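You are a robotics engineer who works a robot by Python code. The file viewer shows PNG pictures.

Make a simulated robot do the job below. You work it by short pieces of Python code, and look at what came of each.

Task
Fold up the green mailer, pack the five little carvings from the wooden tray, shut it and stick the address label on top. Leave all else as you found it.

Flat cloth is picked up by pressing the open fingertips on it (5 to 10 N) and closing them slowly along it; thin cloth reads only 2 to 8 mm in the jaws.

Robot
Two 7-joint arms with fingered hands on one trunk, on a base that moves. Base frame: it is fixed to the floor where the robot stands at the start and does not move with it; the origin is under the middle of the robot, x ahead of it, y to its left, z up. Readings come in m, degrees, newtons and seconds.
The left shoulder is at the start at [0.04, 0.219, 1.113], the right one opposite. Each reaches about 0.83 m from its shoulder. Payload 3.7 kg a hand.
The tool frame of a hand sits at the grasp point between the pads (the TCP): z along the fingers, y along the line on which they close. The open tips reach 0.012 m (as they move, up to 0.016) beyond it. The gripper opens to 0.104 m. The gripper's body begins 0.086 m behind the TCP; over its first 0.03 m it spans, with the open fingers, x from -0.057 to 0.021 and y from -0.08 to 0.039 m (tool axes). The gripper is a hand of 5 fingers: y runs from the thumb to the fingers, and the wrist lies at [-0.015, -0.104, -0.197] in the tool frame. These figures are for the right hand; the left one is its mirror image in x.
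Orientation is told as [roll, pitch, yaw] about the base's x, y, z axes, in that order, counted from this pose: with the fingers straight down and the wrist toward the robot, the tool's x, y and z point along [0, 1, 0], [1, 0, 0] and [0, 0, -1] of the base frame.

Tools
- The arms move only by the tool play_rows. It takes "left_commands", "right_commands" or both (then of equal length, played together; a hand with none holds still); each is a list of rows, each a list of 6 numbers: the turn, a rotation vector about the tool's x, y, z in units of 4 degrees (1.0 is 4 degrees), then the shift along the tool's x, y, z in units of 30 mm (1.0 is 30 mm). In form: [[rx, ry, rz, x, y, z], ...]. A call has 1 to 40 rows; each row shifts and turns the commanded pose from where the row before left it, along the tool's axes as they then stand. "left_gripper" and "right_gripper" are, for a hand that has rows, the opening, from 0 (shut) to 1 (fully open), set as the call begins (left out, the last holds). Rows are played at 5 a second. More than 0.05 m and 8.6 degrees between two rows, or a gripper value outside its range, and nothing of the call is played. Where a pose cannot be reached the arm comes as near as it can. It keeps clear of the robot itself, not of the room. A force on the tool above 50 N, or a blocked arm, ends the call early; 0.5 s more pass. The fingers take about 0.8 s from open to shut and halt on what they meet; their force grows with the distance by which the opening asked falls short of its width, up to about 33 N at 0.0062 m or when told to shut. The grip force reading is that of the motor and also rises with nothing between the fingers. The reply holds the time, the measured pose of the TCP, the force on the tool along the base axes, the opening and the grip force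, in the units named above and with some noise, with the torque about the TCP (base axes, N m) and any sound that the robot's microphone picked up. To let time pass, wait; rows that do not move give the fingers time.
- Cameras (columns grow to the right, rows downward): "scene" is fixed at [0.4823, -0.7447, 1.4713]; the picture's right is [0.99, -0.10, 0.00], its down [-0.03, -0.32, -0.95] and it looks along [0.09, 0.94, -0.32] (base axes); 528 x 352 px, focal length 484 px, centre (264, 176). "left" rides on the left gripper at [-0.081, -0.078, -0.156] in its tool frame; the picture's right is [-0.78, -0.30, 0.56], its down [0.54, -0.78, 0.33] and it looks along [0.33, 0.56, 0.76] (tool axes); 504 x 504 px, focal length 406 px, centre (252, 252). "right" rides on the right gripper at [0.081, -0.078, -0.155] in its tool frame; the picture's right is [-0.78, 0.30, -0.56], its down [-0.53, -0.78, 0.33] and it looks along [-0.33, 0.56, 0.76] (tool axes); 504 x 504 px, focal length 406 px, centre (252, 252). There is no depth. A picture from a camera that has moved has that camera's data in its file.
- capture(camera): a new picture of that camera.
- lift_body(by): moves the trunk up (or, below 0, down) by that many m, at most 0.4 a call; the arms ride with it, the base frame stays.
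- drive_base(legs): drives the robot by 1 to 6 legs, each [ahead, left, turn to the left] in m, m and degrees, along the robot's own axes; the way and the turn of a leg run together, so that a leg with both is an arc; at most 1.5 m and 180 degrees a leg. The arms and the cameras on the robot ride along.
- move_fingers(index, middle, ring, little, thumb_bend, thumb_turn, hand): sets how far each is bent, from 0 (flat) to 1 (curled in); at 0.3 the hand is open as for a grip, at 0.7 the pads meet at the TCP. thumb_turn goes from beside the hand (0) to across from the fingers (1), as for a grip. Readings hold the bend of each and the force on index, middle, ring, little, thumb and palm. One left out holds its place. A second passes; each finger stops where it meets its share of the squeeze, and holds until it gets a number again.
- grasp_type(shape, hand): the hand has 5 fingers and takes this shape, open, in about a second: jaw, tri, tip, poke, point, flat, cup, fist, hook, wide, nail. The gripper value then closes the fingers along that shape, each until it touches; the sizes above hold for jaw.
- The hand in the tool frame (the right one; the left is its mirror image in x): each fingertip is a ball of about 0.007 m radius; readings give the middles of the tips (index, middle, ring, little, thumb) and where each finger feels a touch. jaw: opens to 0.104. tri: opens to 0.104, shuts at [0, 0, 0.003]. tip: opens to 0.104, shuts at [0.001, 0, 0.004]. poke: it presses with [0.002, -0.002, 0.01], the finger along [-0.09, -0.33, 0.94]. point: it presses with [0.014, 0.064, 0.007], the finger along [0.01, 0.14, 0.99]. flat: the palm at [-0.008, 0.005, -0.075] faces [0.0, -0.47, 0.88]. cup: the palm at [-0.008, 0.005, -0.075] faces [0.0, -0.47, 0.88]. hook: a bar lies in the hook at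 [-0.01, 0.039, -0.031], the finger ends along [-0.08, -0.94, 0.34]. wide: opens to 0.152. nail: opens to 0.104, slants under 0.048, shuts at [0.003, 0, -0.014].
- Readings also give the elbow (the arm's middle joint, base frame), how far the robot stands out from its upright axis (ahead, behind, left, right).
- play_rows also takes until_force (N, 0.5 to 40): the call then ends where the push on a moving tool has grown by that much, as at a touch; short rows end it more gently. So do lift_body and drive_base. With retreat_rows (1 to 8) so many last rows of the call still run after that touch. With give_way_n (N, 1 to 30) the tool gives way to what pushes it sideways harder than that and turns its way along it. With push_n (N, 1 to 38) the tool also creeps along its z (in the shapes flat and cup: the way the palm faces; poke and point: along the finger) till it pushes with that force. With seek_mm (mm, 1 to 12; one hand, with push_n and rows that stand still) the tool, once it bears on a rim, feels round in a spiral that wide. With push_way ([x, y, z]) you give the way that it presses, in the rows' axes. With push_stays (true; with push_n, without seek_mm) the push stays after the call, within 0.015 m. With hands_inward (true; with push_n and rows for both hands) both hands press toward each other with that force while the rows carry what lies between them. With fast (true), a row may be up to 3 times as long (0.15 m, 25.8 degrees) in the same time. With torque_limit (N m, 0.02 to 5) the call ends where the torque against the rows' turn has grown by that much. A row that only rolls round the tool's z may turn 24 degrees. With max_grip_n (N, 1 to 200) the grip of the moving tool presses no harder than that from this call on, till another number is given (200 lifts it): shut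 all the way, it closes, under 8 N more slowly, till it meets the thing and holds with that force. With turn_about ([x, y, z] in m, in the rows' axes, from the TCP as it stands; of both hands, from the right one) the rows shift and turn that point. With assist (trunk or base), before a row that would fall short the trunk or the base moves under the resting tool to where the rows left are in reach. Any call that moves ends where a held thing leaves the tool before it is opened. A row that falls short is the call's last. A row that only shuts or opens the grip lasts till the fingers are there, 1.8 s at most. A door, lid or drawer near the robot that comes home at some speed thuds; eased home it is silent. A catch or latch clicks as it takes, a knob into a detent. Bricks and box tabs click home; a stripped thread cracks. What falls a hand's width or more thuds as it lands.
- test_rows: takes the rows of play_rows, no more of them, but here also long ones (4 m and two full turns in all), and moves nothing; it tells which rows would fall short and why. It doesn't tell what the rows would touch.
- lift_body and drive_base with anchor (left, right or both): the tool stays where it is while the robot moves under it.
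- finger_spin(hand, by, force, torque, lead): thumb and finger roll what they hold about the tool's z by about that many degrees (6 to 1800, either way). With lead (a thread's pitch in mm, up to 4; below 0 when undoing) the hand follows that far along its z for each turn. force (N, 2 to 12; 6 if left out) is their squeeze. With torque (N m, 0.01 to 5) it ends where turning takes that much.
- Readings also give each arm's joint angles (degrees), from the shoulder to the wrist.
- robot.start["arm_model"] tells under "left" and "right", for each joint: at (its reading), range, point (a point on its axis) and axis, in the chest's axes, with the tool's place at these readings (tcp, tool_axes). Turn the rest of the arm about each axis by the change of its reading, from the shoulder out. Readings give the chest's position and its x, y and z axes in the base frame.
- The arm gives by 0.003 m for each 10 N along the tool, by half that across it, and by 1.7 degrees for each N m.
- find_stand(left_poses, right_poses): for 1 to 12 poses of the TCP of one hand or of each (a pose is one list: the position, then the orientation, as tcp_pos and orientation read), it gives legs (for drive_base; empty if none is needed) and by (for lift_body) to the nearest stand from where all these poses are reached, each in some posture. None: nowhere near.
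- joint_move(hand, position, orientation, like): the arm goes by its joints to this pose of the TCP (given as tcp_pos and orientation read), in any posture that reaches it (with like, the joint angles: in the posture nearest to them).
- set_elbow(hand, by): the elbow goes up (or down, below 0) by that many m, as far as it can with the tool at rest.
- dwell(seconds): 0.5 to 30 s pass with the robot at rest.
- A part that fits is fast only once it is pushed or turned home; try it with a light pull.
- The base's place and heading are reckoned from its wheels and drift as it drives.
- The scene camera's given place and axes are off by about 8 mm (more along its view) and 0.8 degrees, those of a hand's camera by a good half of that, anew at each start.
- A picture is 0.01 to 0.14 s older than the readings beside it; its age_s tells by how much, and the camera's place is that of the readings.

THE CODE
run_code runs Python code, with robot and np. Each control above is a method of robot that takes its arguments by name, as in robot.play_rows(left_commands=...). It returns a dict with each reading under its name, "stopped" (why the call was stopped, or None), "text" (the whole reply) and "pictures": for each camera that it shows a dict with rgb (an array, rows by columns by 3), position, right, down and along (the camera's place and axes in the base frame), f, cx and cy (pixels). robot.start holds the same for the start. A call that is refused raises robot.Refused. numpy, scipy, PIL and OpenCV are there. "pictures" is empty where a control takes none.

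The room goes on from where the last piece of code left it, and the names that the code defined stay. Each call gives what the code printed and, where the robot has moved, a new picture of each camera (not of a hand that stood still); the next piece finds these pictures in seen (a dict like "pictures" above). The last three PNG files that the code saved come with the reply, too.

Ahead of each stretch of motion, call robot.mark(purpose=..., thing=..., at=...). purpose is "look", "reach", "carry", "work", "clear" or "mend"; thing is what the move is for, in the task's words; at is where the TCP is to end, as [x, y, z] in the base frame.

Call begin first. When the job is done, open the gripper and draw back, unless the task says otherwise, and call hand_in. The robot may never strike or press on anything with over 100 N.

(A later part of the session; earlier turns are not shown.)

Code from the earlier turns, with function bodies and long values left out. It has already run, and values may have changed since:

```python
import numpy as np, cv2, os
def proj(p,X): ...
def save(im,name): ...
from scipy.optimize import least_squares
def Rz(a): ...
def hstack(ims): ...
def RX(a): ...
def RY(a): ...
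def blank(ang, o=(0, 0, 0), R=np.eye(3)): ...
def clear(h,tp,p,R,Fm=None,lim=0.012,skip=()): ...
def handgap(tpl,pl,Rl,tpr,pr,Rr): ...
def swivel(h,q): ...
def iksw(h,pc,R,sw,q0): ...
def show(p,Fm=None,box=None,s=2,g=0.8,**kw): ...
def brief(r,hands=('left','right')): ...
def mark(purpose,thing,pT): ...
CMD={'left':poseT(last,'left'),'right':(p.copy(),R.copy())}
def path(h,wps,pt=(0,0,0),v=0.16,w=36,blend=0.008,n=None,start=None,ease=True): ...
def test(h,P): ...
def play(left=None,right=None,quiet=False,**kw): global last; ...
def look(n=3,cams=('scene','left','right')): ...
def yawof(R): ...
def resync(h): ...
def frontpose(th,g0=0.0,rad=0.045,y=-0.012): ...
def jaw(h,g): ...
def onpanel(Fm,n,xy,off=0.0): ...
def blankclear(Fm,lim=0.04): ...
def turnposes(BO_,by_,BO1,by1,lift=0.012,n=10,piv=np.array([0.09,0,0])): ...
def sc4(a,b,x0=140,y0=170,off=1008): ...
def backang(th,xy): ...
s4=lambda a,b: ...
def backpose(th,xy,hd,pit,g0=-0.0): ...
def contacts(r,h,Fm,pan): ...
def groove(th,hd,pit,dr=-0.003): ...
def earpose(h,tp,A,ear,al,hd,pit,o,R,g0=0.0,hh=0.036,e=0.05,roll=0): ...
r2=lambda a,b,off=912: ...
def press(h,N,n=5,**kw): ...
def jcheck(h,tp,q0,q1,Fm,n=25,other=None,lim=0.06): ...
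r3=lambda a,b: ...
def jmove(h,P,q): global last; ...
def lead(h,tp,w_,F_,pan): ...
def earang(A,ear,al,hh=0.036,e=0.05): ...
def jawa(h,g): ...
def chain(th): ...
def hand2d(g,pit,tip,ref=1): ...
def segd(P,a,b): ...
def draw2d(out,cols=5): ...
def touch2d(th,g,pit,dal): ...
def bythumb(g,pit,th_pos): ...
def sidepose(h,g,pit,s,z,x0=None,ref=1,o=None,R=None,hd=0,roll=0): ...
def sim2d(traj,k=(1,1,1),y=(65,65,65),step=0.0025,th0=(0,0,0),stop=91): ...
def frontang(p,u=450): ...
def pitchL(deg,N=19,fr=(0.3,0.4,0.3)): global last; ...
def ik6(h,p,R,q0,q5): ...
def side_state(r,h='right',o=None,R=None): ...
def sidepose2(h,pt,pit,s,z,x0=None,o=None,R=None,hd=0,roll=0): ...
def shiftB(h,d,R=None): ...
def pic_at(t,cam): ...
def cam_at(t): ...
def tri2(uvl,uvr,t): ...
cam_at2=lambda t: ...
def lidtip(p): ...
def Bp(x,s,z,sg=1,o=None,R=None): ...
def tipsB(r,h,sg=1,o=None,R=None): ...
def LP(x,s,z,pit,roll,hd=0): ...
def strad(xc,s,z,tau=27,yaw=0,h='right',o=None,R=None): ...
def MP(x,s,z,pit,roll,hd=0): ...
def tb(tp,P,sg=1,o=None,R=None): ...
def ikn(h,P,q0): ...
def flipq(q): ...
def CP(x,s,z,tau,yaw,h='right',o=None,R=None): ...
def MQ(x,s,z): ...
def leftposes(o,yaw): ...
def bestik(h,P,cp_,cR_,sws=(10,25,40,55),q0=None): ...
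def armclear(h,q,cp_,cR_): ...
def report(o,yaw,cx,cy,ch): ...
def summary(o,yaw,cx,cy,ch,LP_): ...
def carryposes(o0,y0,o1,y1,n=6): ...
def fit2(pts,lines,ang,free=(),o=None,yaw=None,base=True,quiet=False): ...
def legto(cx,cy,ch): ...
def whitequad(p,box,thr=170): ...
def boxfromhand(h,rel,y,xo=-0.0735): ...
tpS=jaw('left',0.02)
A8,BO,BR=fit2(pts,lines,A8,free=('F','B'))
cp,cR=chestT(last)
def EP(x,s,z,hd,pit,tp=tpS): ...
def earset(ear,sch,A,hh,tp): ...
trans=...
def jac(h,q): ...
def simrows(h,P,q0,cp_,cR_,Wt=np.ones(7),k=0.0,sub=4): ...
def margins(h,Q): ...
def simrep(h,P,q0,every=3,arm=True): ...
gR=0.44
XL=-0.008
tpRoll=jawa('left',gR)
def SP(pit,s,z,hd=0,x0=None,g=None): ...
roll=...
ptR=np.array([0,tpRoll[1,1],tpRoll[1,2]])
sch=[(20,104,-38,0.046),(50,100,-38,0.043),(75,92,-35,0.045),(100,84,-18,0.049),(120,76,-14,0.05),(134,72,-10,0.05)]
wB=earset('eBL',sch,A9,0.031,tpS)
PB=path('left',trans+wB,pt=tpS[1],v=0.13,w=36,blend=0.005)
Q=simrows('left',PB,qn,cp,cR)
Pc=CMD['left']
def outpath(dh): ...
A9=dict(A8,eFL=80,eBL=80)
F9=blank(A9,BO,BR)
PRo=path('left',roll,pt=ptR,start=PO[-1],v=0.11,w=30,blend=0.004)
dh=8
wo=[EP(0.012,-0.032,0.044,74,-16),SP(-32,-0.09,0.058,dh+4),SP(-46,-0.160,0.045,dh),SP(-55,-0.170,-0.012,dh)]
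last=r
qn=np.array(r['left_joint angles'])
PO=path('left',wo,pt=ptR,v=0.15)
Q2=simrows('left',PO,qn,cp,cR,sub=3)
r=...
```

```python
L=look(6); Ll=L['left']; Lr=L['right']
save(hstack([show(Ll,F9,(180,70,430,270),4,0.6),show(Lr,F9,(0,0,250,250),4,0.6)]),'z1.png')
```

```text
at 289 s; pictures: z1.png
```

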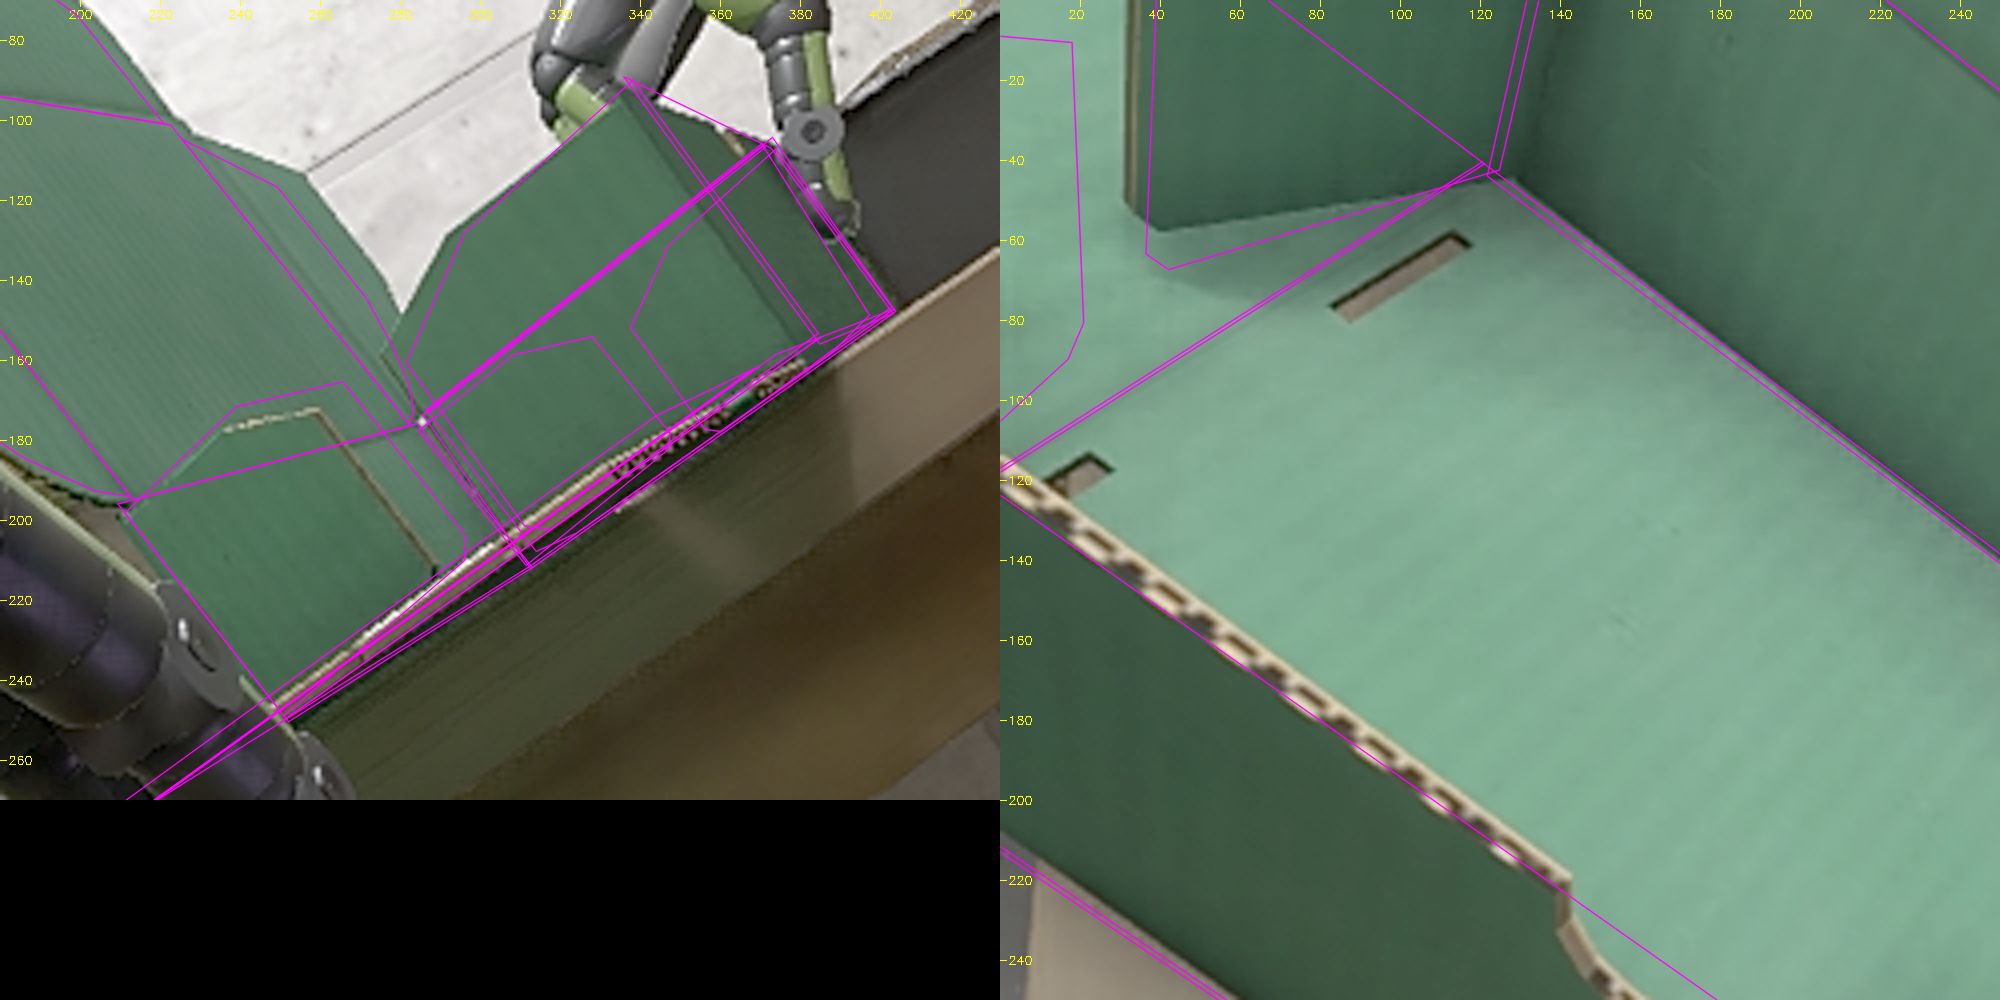

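```python
pts=[(Lr,'base',(0.04,0.1116,0.001),(100,69)),(Lr,'base',(0.076,0.115,0.001),(127,45)),(Lr,'eBL',(0.078,0.182,0.001),(40.5,57.5)),(Lr,'eBL',(0.082,0.186,0.001),(34,52)),
 (Ll,'eBL',(0.126,0.186,0),(259.5,172.5)),(Ll,'eBL',(0.14,0.16,0),(235.5,177.5)),(Ll,'eFL',(-0.14,0.16,0),(292,129)),(Ll,'eFL',(-0.126,0.186,0),(277,158)),(Ll,'F',(-0.144,0.1155,0),(334,92)),(Lr,'F',(-0.144,0.0135,0),(142,220))]
lines=[(Lr,'F',(-0.144,-0.1),(-0.144,0.1),[(3,119),(130,212)]),(Lr,'F',(-0.076,-0.1,-0.001),(-0.076,0.1,-0.001),[(2,209),(53,249)]),(Lr,'B',(0.145,-0.1,0.001),(0.145,0.1,0.001),[(222,1),(249,23)])]
A9,BO,BR=fit2(pts,lines,A9,free=('F','B','eBL','eFL')); F9=blank(A9,BO,BR)
Rp,t=F9['eBL']; print(np.round((t+Rp@[0.078,0.182,0]-BO)@BR*1000,1))
```

```text
fit o [ 0.0041 -0.141  -0.001 ] yaw 51.1 {'F': 91.4, 'B': 87.5, 'eBL': 71.6, 'eFL': 61.0} res [ 1.2 -0.4  3.4 -0.9 -1.5  0.7 -1.5  1.6 -0.5 -1.4 -0.7 -2.1  0.6 -1.6  0.1  1.5 -0.4 -0.4 -0.6 -0.4  0.3 -0.5  1.4 -1.7 -1.2 -1.3]
[ 12.6 136.1   4.8]
at 289 s; pictures: none, as the robot has not moved
```

```python
qn=np.array(last['left_joint angles'])
for pit,hd in ((-45,90),(-38,90),(-45,94)):
    wi=[EP(0.002,-0.172,0.02,86,-52),EP(0.0,-0.15,0.043,hd,pit-2),EP(0.0,-0.05,0.04,hd,pit),EP(0.0,0.017,0.036,hd,pit)]
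    Pi=path('left',wi,pt=tpS[1],v=0.16,blend=0.008)
    Po=path('left',[EP(0.0,-0.05,0.04,hd,pit),EP(0.0,-0.155,0.043,hd,pit-2),SP(-55,-0.172,-0.005,2)],pt=tpS[1],start=Pi[-1],v=0.16,blend=0.008)
    roll[0]=SP(-63,-0.148,-0.05,2); roll[1]=SP(-64,-0.108,-0.048,1)
    PRo=path('left',roll,pt=ptR,start=Po[-1],v=0.11,w=30,blend=0.004)
    Q=simrows('left',Pi+Po[1:]+PRo[1:],qn,cp,cR,sub=3)
    print(pit,hd,len(Pi),len(Po),np.round(Q[len(Pi)-1]),np.round(Q[len(Pi)+len(Po)-2]),np.round(Q[-1]),'q6max',round(Q[:,5].max()),min(armclear('left',q,cp,cR)[1] for q in Q))
    print('   ',tb(tpS,Pi[-1],-1),[clear('left',tpS,*P,blank(dict(A9,eFL=112,eBL=112),BO,BR),0.012) for P in Pi+Po])
```

```text
-45 90 11 11 [ 23.  17. -23.  81.  92. -38. -69.] [  -3.   23.    4.   82.  121.  -60. -101.] [ 42.  22. -39.  87.  58. -57. -20.] q6max -35 9
    [[-17, 17, 36], [0, 17, 36], [16, 15, 40], [31, 8, 49], [-11, 4, 25]] ['', '', '', '', '', '', '', '', '', 'eFL:index 9', 'eFL:index -0 eBL:ring 3', 'eFL:index -0 eBL:ring 3', 'eFL:index 9', '', '', '', '', '', '', '', '', '']
-38 90 12 11 [ 27.  19. -27.  83.  80. -39. -53.] [  -3.   23.    3.   82.  122.  -59. -102.] [ 42.  22. -40.  87.  59. -56. -19.] q6max -34 9
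    [[-17, 17, 36], [0, 17, 36], [16, 15, 40], [31, 9, 51], [-11, 3, 26]] ['', '', '', '', '', '', '', '', '', '', 'eFL:index 9 eBL:ring 10', 'eFL:index -0 eBL:ring 1', 'eFL:index -0 eBL:ring 1', 'eFL:index 9 eBL:ring 10', '', '', '', '', '', '', '', '', '']
-45 94 11 11 [ 25.  16. -22.  77.  96. -43. -73.] [  -3.   23.    4.   82.  121.  -60. -101.] [ 42.  22. -39.  87.  58. -57. -20.] q6max -35 9
    [[-17, 16, 36], [0, 17, 36], [16, 16, 40], [32, 10, 49], [-10, 3, 25]] ['', '', '', '', '', '', '', '', '', 'eFL:index 11 eBL:ring 12', 'eFL:index 1 eBL:ring 2', 'eFL:index 1 eBL:ring 2', 'eFL:index 10 eBL:ring 11', '', '', '', '', '', '', '', '', '']
at 289 s; pictures: none, as the robot has not moved
```

```python
pit,hd=-40,90
wi=[EP(0.002,-0.172,0.02,84,-52),EP(0.0,-0.15,0.043,86,pit-4),EP(0.0,-0.05,0.04,hd,pit),EP(0.0,0.018,0.036,hd,pit)]
Pi=path('left',wi,pt=tpS[1],v=0.16,blend=0.008)
Po=path('left',[EP(0.0,-0.05,0.04,hd,pit),EP(0.0,-0.155,0.043,84,pit-4),SP(-55,-0.170,-0.008,8)],pt=tpS[1],start=Pi[-1],v=0.16,blend=0.008)
Q=simrows('left',Pi+Po[1:],qn,cp,cR,sub=3); print(round(Q[:,5].max()),min(armclear('left',q,cp,cR)[1] for q in Q))
mark('mend','green mailer: left ears',Pi[-1][0])
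r=play(left=Pi+Po[1:])
L=look(6); Ll=L['left']; Lr=L['right']
F9=blank(dict(A9,eFL=80,eBL=80),BO,BR)
save(hstack([show(Ll,F9,(180,70,430,270),4,0.6),show(Lr,F9,(0,0,250,250),4,0.6)]),'z1.png')
```

```text
-38 31
t 293.9 stopped: None
  left T [-0.2443  0.0456 -0.028 ] [  0.1 -55.  -30.9] F [-0.7 -0.1  0.9] w 0.0019 gf 0.1 ff [0.0, 0.0, 0.1, 0.1, 0.0, 0.1] q [-7, 20, 5, 87, 119, -53, -102] elb [-0.69  0.06  0.06]
  > right_touch: [[0.0072, -0.0007, 0.0041], [-0.0096, -0.0031, 0.0032], [-0.0269, -0.0066, -0.0001], -, [-0.0003, -0.0053, 0.0019]]
  > left joints allow a turn about the tool's z of: [300.0, -100.0]
  off plan left [ 0.5  0.6 -0. ] 0.1
at 294 s; pictures: scene, left, z1.png
```

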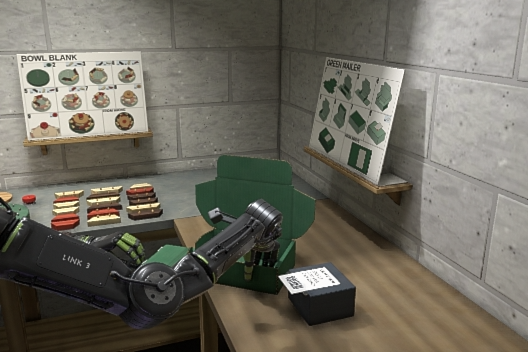

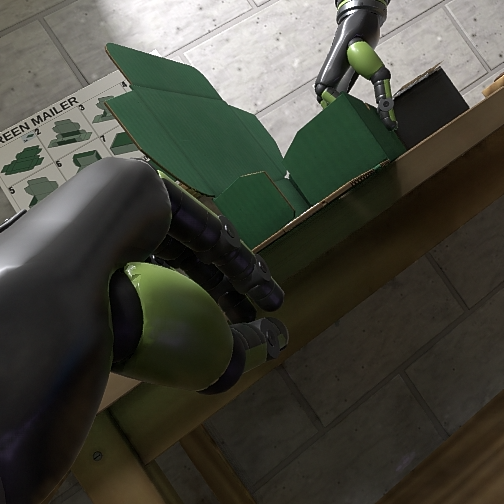

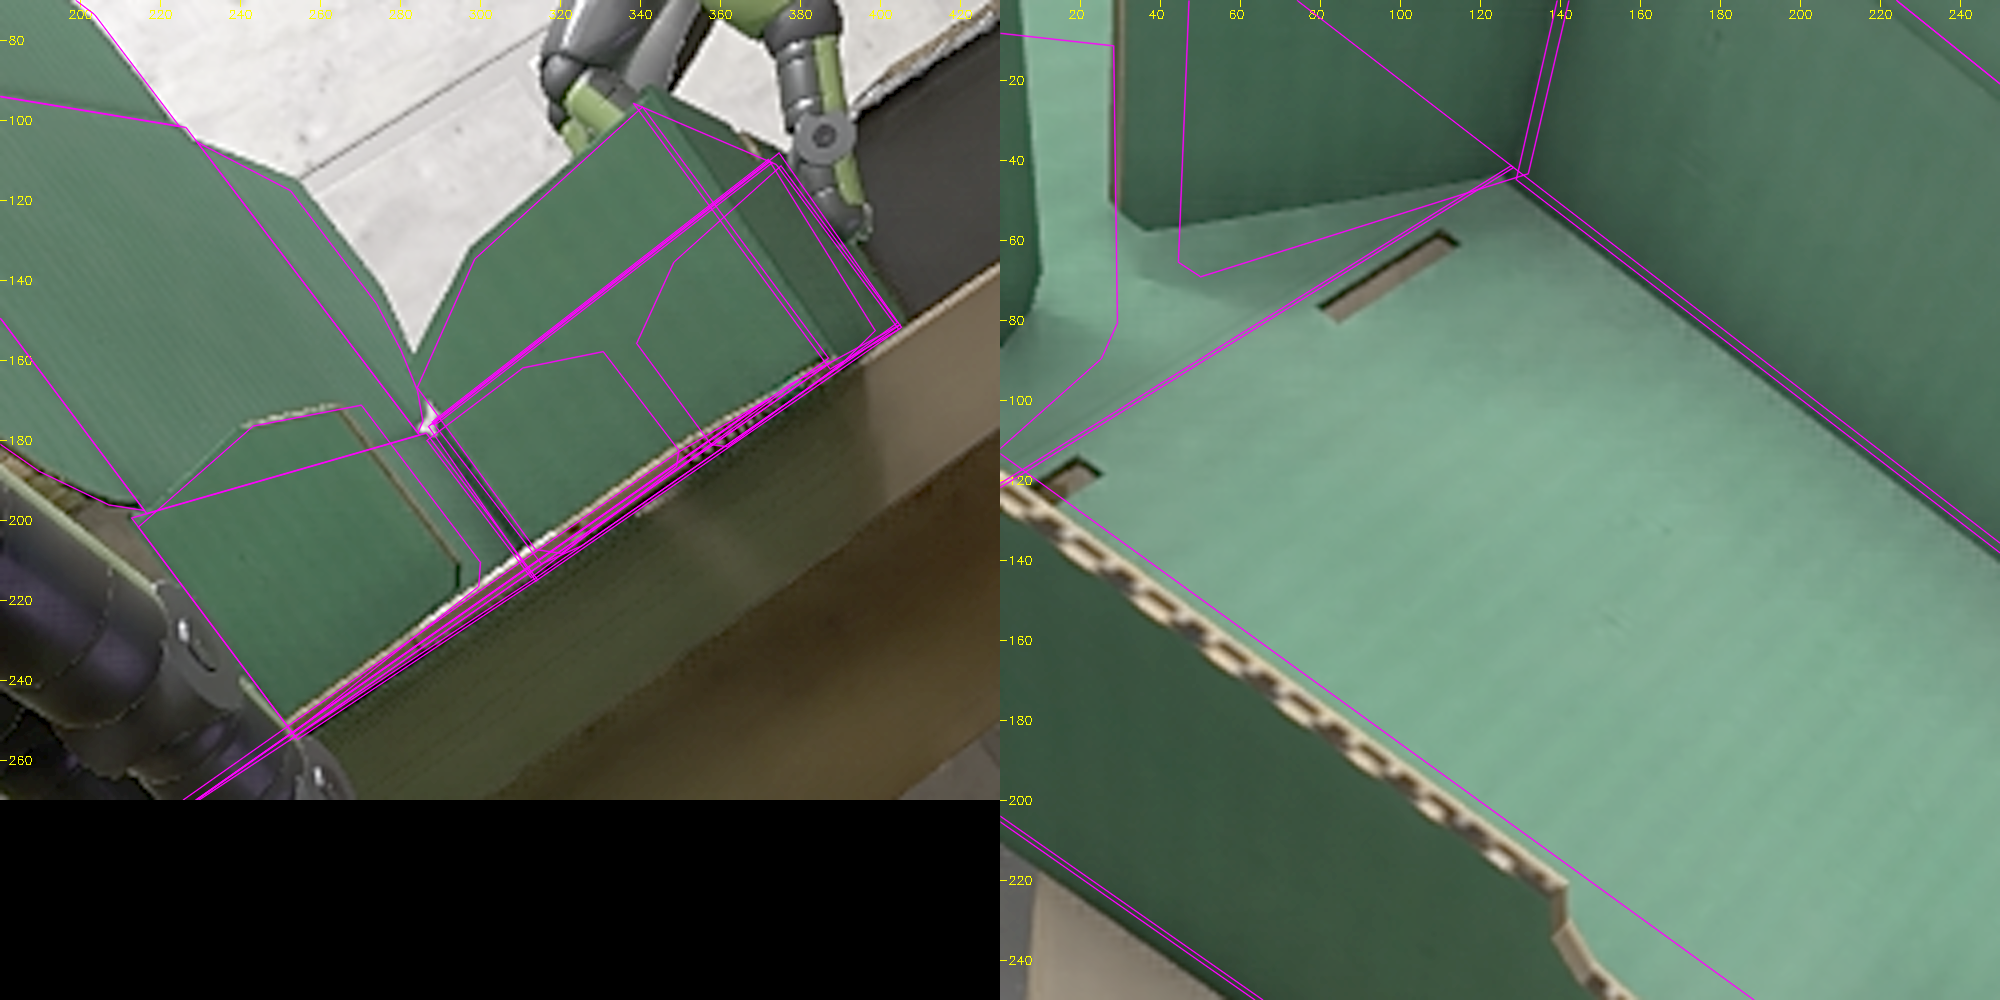

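```python
pts=[(Lr,'base',(0.04,0.1116,0.001),(97,69)),(Lr,'base',(0.076,0.115,0.001),(124,45)),(Lr,'eBL',(0.078,0.182,0.001),(37,57.5)),(Ll,'eBL',(0.126,0.186,0),(264.5,171.5)),(Ll,'eBL',(0.14,0.16,0),(240.5,176.5)),(Ll,'eFL',(-0.14,0.16,0),(297.5,131.5)),(Ll,'F',(-0.144,0.1155,0),(341,92)),(Lr,'F',(-0.144,0.0135,0),(141,222))]
lines=[(Lr,'F',(-0.144,-0.1),(-0.144,0.1),[(3,123),(130,214.5)]),(Lr,'F',(-0.076,-0.1,-0.001),(-0.076,0.1,-0.001),[(2,212),(51,249)]),(Lr,'B',(0.145,-0.1,0.001),(0.145,0.1,0.001),[(219,1),(249,24)])]
A9,BO,BR=fit2(pts,lines,dict(A9,eFL=78),free=('F','B','eBL','eFL')); F9=blank(A9,BO,BR)
roll=[SP(-63,-0.148,-0.05,6),SP(-64,-0.108,-0.048,2),SP(-64,-0.106,-0.012),SP(-64,-0.101,0.016),SP(-64,-0.089,0.045),SP(-64,-0.070,0.068),SP(-64,-0.045,0.094)]
PRo=path('left',[SP(-57,-0.170,-0.035,8)]+roll,pt=ptR,v=0.10,w=30,blend=0.004)
Q=simrows('left',PRo,np.array(last['left_joint angles']),cp,cR,sub=3); print(len(PRo),np.round(Q[-1]),min(armclear('left',q,cp,cR)[1] for q in Q))
pr_,Rr_=CMD['right']; PRr=path('right',[(pr_-[0,0,0.004],Rr_)],n=2)
mark('work','green mailer: left side flap',PRo[-1][0])
r=play(left=PRo,right=PRr,left_gripper=gR); print(tipsB(r,'left',-1))
```

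```text
fit o [ 0.0029 -0.1415 -0.001 ] yaw 51.8 {'F': 91.6, 'B': 87.1, 'eBL': 72.1, 'eFL': 70.8} res [ 0.6 -0.3  2.7 -1.3 -1.5  1.2  0.9  0.6 -0.5  0.2  2.6 -0.1  0.7  1.1 -0.6 -1.   0.5 -0.6  2.1 -0.4 -2.  -1.5]
16 [ 10.  14.  -5.  86. 115. -50. -93.] 32
t 297.4 stopped: None
  left T [-0.1462 -0.0345  0.0716] [  0.2 -63.8 -38.3] F [-1.3  0.9  0.2] w 0.0467 gf 0.0 ff [1.6, 0.1, 0.0, 0.0, 0.0, 0.0] q [10, 14, -5, 87, 115, -49, -92] elb [-0.6   0.05  0.06]
  right T [-0.0071 -0.2244  0.0368] [10.2 -0.6 60.4] F [-0.6 -1.5 11.7] w 0.0 gf 32.5 ff [23.4, 8.0, 2.1, 0.1, 33.3, 0.1] q [54, 21, -38, 61, 67, -70, -25] elb [-0.26 -0.49  0.19]
  > left_touch: [[-0.0111, 0.0336, 0.0125], -, -, -, -]
  > right_touch: [[0.0072, -0.0015, 0.0047], [-0.0123, -0.0047, 0.0038], [-0.0263, -0.0078, -0.0001], -, [-0.0001, -0.0056, 0.0015]]
  > left joints allow a turn about the tool's z of: [140.0, -40.0]
  > right joints allow a turn about the tool's z of: [130.0, -30.0]
  off plan left [-0.8  0.7  1. ] 0.2
  off plan right [-0.   1.1  6.8] 0.6
[[-14.9 -49.2  98.1]
 [  2.5 -48.3  97.1]
 [ 19.4 -52.4  98. ]
 [ 34.6 -64.  105.5]
 [ -7.7 -77.6  42.8]]
at 297 s; pictures: scene, left
```

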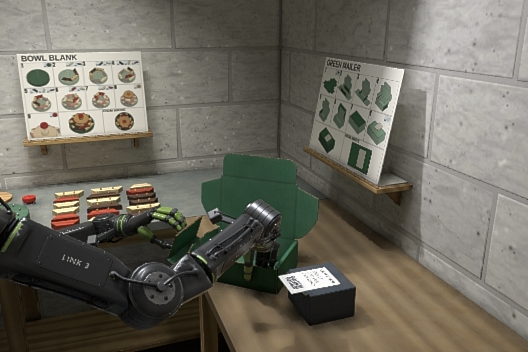

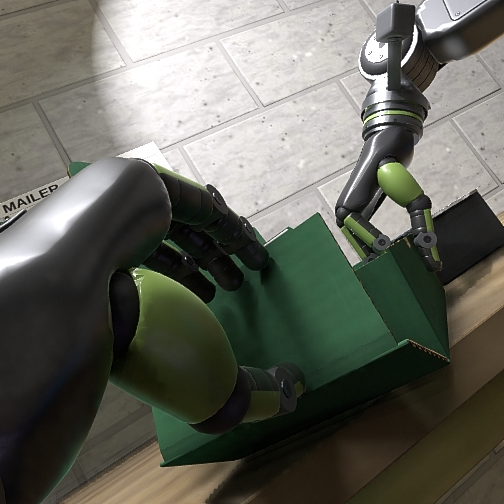

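```python
L=look(6); Ll=L['left']; Lr=L['right']; Ls=L['scene']
save(hstack([show(Ll,None,(140,190,470,480),3,0.6),show(Lr,F9,None,2,0.6)[:,:1000]]),'z1.png')
save(show(Ls,F9,(170,140,330,310),6,0.7),'z2.png')
```

```text
at 297 s; pictures: z1.png, z2.png
```

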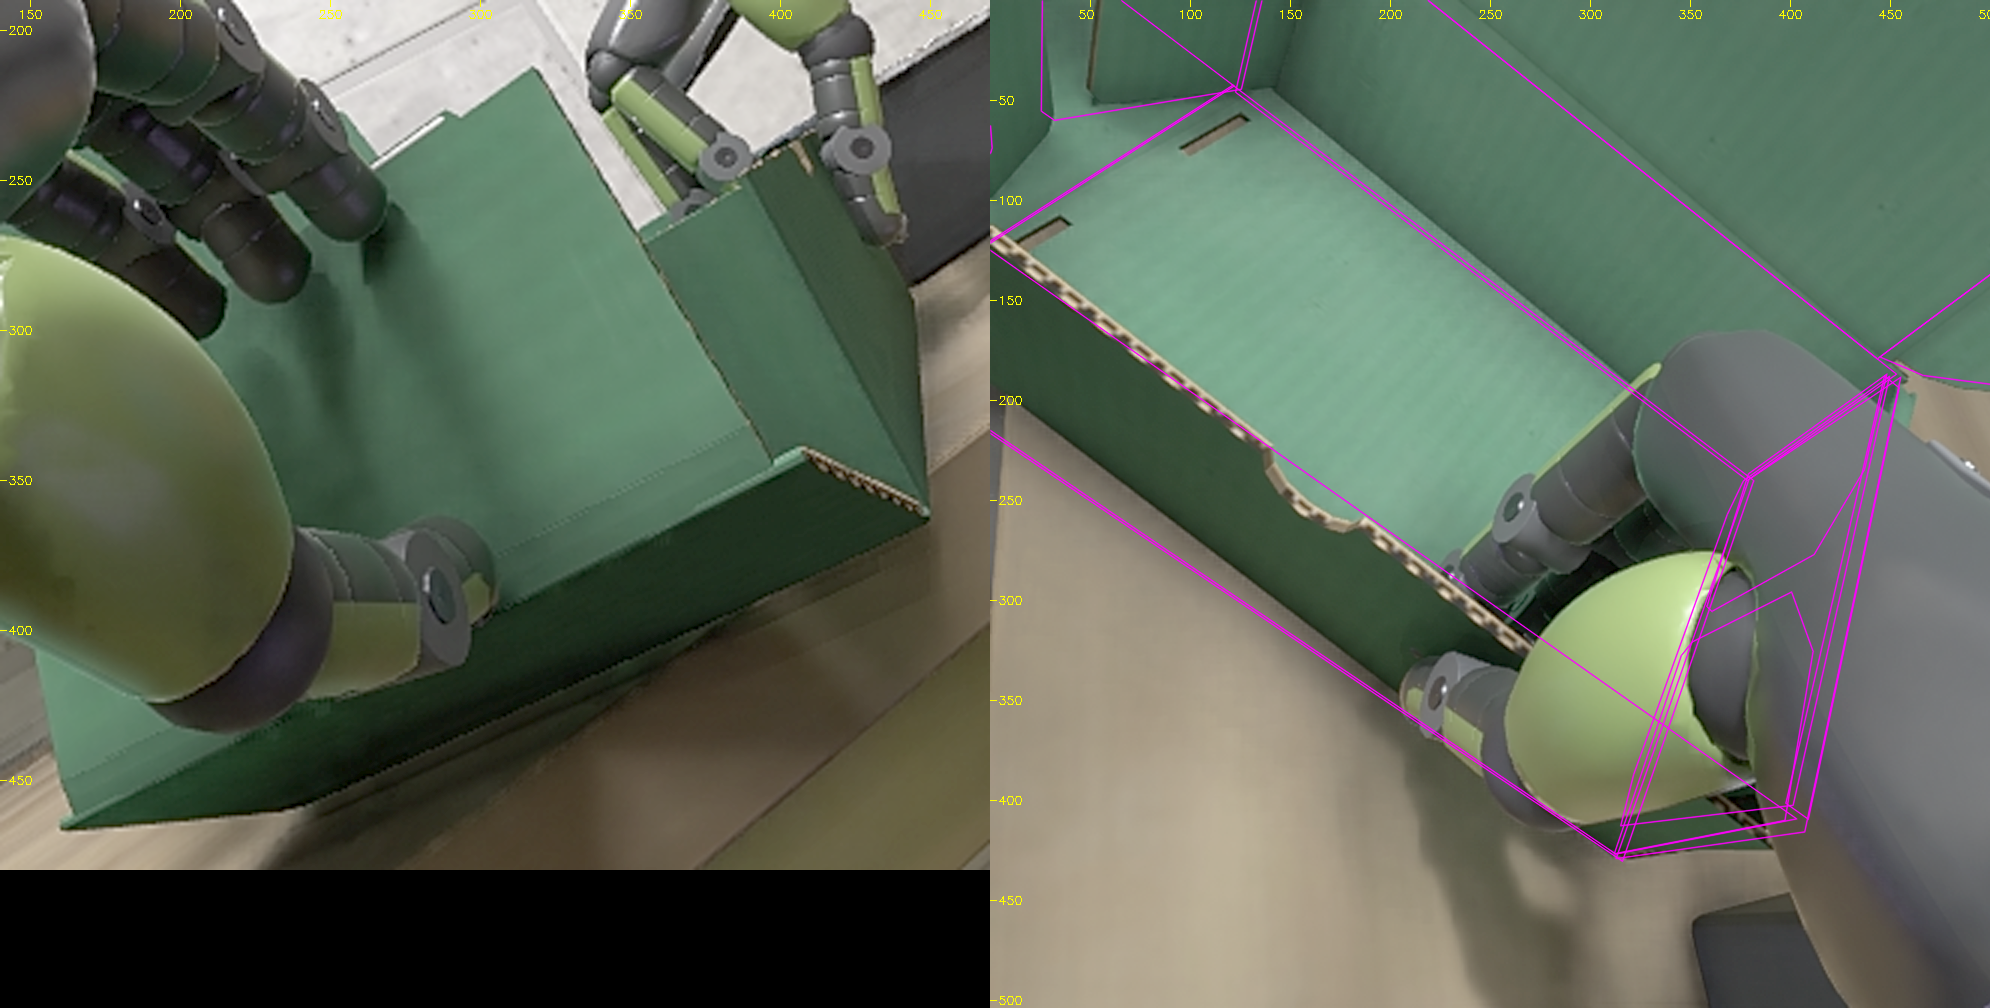

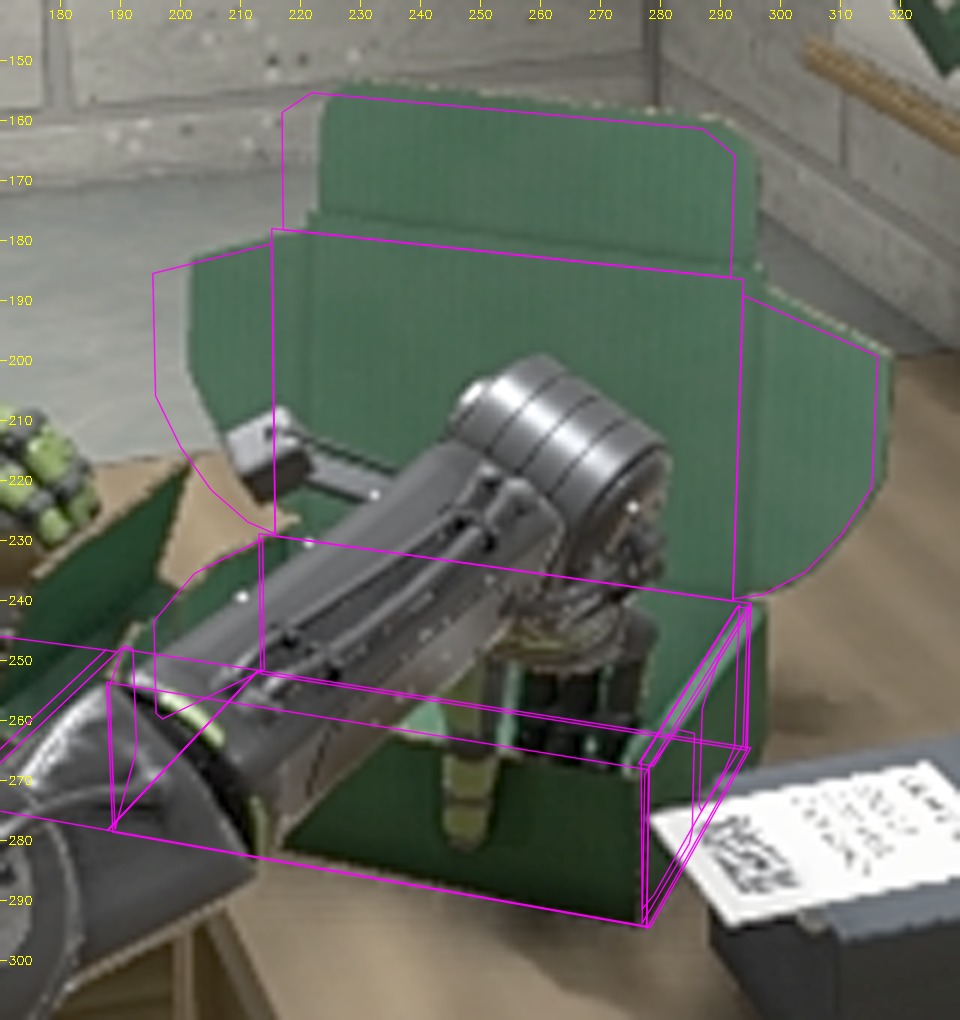

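```python
def fit3(pts,lines,ang,free=(),o=None,yaw=None,quiet=False,wz=300):
    o=np.array(BO if o is None else o,float); yaw=yawof(BR) if yaw is None else yaw
    def un(x):
        a=dict(ang); a.update({n:x[6+i] for i,n in enumerate(free)})
        return a,o+x[:3],Rz(yaw+x[3])@RY(x[4])@RX(x[5])
    def P3(F_,pan,xy): Rp,t=F_[pan]; return t+Rp@np.array([xy[0],xy[1],xy[2] if len(xy)>2 else 0])
    def f(x):
        a,oo,RR_=un(x); F_=blank(a,oo,RR_); r=[]
        for p,pan,xy,uv in pts: r+=list(proj(p,P3(F_,pan,xy))-uv)
        for p,pan,x1,x2,uvs in lines:
            c=np.array(p['position']); n=np.cross(P3(F_,pan,x1)-c,P3(F_,pan,x2)-c); n/=np.linalg.norm(n)
            for uv in uvs:
                d=np.array(p['along'])+(uv[0]-p['cx'])/p['f']*np.array(p['right'])+(uv[1]-p['cy'])/p['f']*np.array(p['down']); r.append(p['f']*(n@d)/np.linalg.norm(d))
        return np.r_[r,x[:2]*0.1,x[2]*wz,(x[3:]-x0_[3:])*1e-3]
    x0_=np.r_[np.zeros(6),[ang.get(n,0) for n in free]]
    s=least_squares(f,x0_,x_scale=np.r_[[.001]*3,[1]*(3+len(free))]); a,oo,RR_=un(s.x)
    if not quiet: print('fit o',oo,'yaw,pitch,roll',np.round([yaw+s.x[3],s.x[4],s.x[5]],1),{n:round(float(a[n]),1) for n in free},'res',np.round(s.fun[:-len(s.x)],1))
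    return a,oo,RR_
pts=[(Lr,'base',(0.04,0.1116,0.001),(112,67)),(Lr,'base',(0.076,0.115,0.001),(140,44.5)),(Lr,'eBL',(0.078,0.182,0.001),(54,51.5)),(Lr,'F',(-0.144,0.0135,0),(140,222)),(Lr,'SR',(-0.076,-0.117,-0.001),(316,429)),(Lr,'B',(0.145,-0.1075,0.001),(452,181)),
 (Ll,'F',(-0.144,0.1155,0),(388,245)),(Ll,'SL',(-0.076,0.117,-0.001),(449,363)),(Ll,'SL',(0.076,0.117,-0.001),(238,460)),(Ll,'SL',(-0.076,0.1875,-0.001),(408,340)),(Ll,'SL',(0.076,0.1875,-0.001),(160,466)),(Ll,'IL',(-0.0692,0.26,-0.001),(317.5,212)),(Ll,'IL',(-0.0725,0.1935,-0.001),(388.5,331)),
 (Ls,'T',(0.29,-0.1075,0),(297,184)),(Ls,'DL',(0.263,0.166,0),(202,183)),(Ls,'DR',(0.263,-0.166,0),(319,199))]
lines=[(Lr,'F',(-0.144,-0.1),(-0.144,0.1),[(3,117),(130,214),(265,322)]),(Lr,'F',(-0.076,-0.1,-0.001),(-0.076,0.1,-0.001),[(10,197),(200,345)])]
a,oo,RR_=fit3(pts,lines,dict(A9,SL=30,rimL=20,IL=20),free=('F','B','eBL','SL','rimL','IL'))
F_=blank(a,oo,RR_)
save(hstack([show(Ll,F_,(140,190,470,480),3,0.6),show(Lr,F_,None,2,0.6)[:,:1000]]),'z1.png')
```

```text
fit o [ 0.0094 -0.1367 -0.0006] yaw,pitch,roll [48.9  0.4  0.2] {'F': 84.6, 'B': 85.7, 'eBL': 72.5, 'SL': 27.4, 'rimL': 42.9, 'IL': 41.4} res [ 2.  -2.   3.3 -1.9  1.1 -0.9 -2.9 -1.  -1.3 -2.9 -0.6  1.2 -0.3  2.4  1.8 -2.3  4.3 -0.9 -0.2 -0.5  2.9 -0.2 -0.5  0.8  1.4 -0.6  0.9  2.  -0.2  0.2  0.7
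  0.4 -0.1  1.1 -1.3  0.3 -2.7]
at 297 s; pictures: z1.png
```

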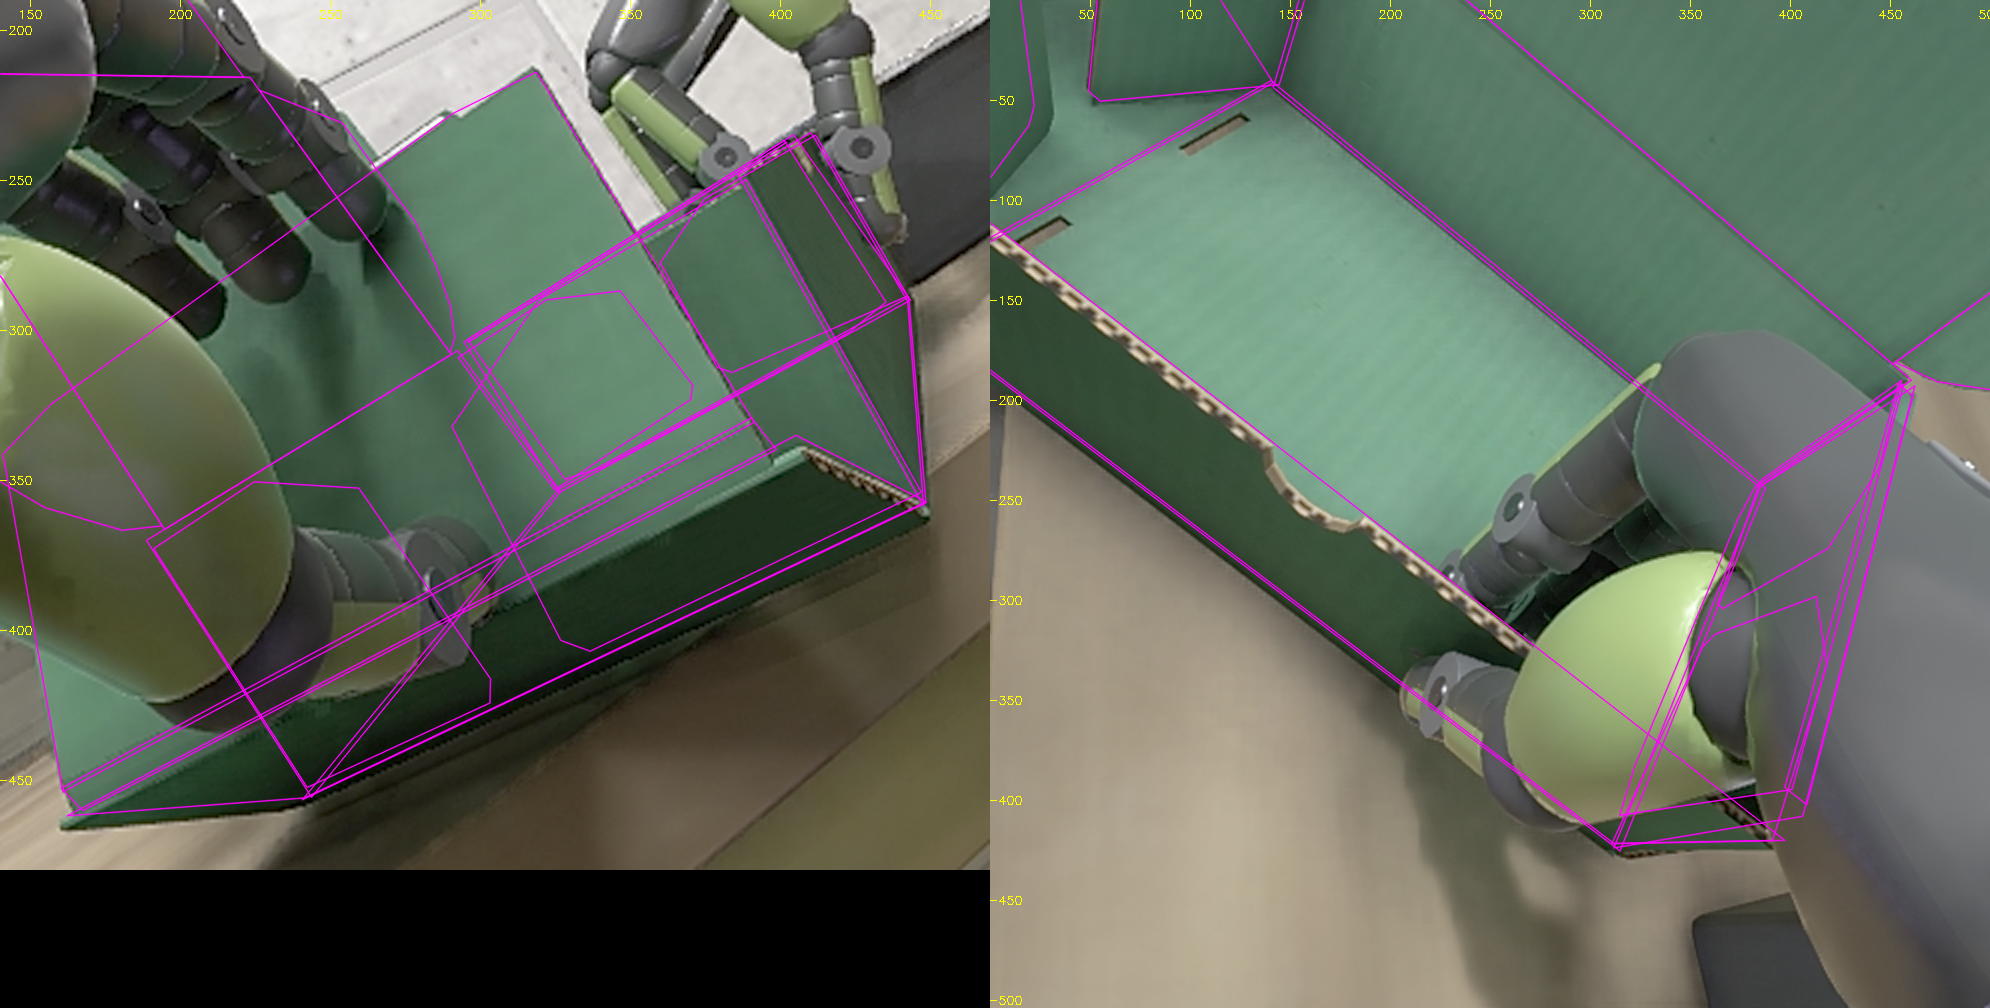

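```python
A9=a; BO=np.array([oo[0],oo[1],-0.001]); BR=Rz(yawof(RR_)); F9=blank(A9,BO,BR)
tpRoll=np.array(last['left_fingertips']); print(tpRoll,tipsB(last,'left',-1))
thR=np.array([0,tpRoll[4,1],tpRoll[4,2]])
def TP(pit,s,z,hd=0): return sidepose2('left',thR[1:],pit,s,z,XL,BO,BR,hd)
wt=[TP(-67,-0.079,0.029),TP(-69,-0.068,0.0235),TP(-68,-0.057,0.033),TP(-66,-0.046,0.043),TP(-64,-0.033,0.050)]
PT=path('left',wt,pt=thR,v=0.05,w=20,blend=0.003)
Q=simrows('left',PT,np.array(last['left_joint angles']),cp,cR,sub=3); print(len(PT),np.round(Q[-1]),min(armclear('left',q,cp,cR)[1] for q in Q))
print([clear('left',tpRoll,*P,None,0.02) for P in PT])
mark('work','green mailer: left side wall',PT[-1][0])
r=play(left=PT); brief(r,('right',)); print(tipsB(r,'left',-1))
L=look(6); Ll=L['left']; Lr=L['right']; Ls=L['scene']
save(hstack([show(Ll,None,(140,190,470,480),3,0.6),show(Lr,F9,None,2,0.6)[:,:1000]]),'z1.png')
```

```text
[[-0.0069  0.0313  0.0037]
 [ 0.0105  0.0308  0.0049]
 [ 0.0274  0.0298  0.0009]
 [ 0.0426  0.0314 -0.0128]
 [ 0.0003 -0.0309  0.0026]] [[-31.3 -49.9  98.1]
 [-13.9 -50.   97.1]
 [  2.7 -54.9  98. ]
 [ 17.3 -67.3 105.5]
 [-25.6 -78.7  42.8]]
11 [ 19.  12.  -8.  76. 115. -51. -94.] 73
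['', '', '', '', '', '', '', '', '', '', '']
t 299.9 stopped: None
  left T [-0.1041 -0.0403  0.0753] [  0.3 -62.7 -40.5] F [-9.8 17.4 -2.5] w 0.0354 gf 5.2 ff [1.1, 0.0, 0.0, 0.1, 21.8, 0.0] q [19, 14, -10, 78, 116, -49, -93] elb [-0.55  0.06  0.07]
  > left_touch: [[-0.0091, 0.02, 0.0107], -, -, -, [0.0152, -0.0312, 0.0073]]
  > right_touch: [[0.0071, -0.001, 0.0054], [-0.0106, -0.0056, 0.0038], -, -, [-0.0016, -0.0068, 0.0014]]
  > left joints allow a turn about the tool's z of: [120.0, -40.0]
  off plan left [-3.7 11.1 -3.6] 1.6
t 299.9 stopped: None
  right T [-0.0005 -0.2313  0.0368] [ 9.5 -0.7 59.7] F [  9.5 -14.4  11.3] w 0.0 gf 32.8 ff [29.1, 6.0, 0.1, 0.0, 34.9, 0.0] q [54, 22, -37, 61, 67, -70, -26] elb [-0.26 -0.5   0.19]
  > left_touch: [[-0.0091, 0.02, 0.0107], -, -, -, [0.0152, -0.0312, 0.0073]]
  > right_touch: [[0.0071, -0.001, 0.0054], [-0.0106, -0.0056, 0.0038], -, -, [-0.0016, -0.0068, 0.0014]]
  > left joints allow a turn about the tool's z of: [120.0, -40.0]
[[ -7.  -19.3  91.3]
 [  8.6 -18.1  94.7]
 [ 25.3 -21.4  97.4]
 [ 40.8 -30.9 104.6]
 [  9.  -44.3  47.3]]
at 300 s; pictures: scene, right, left, z1.png
```

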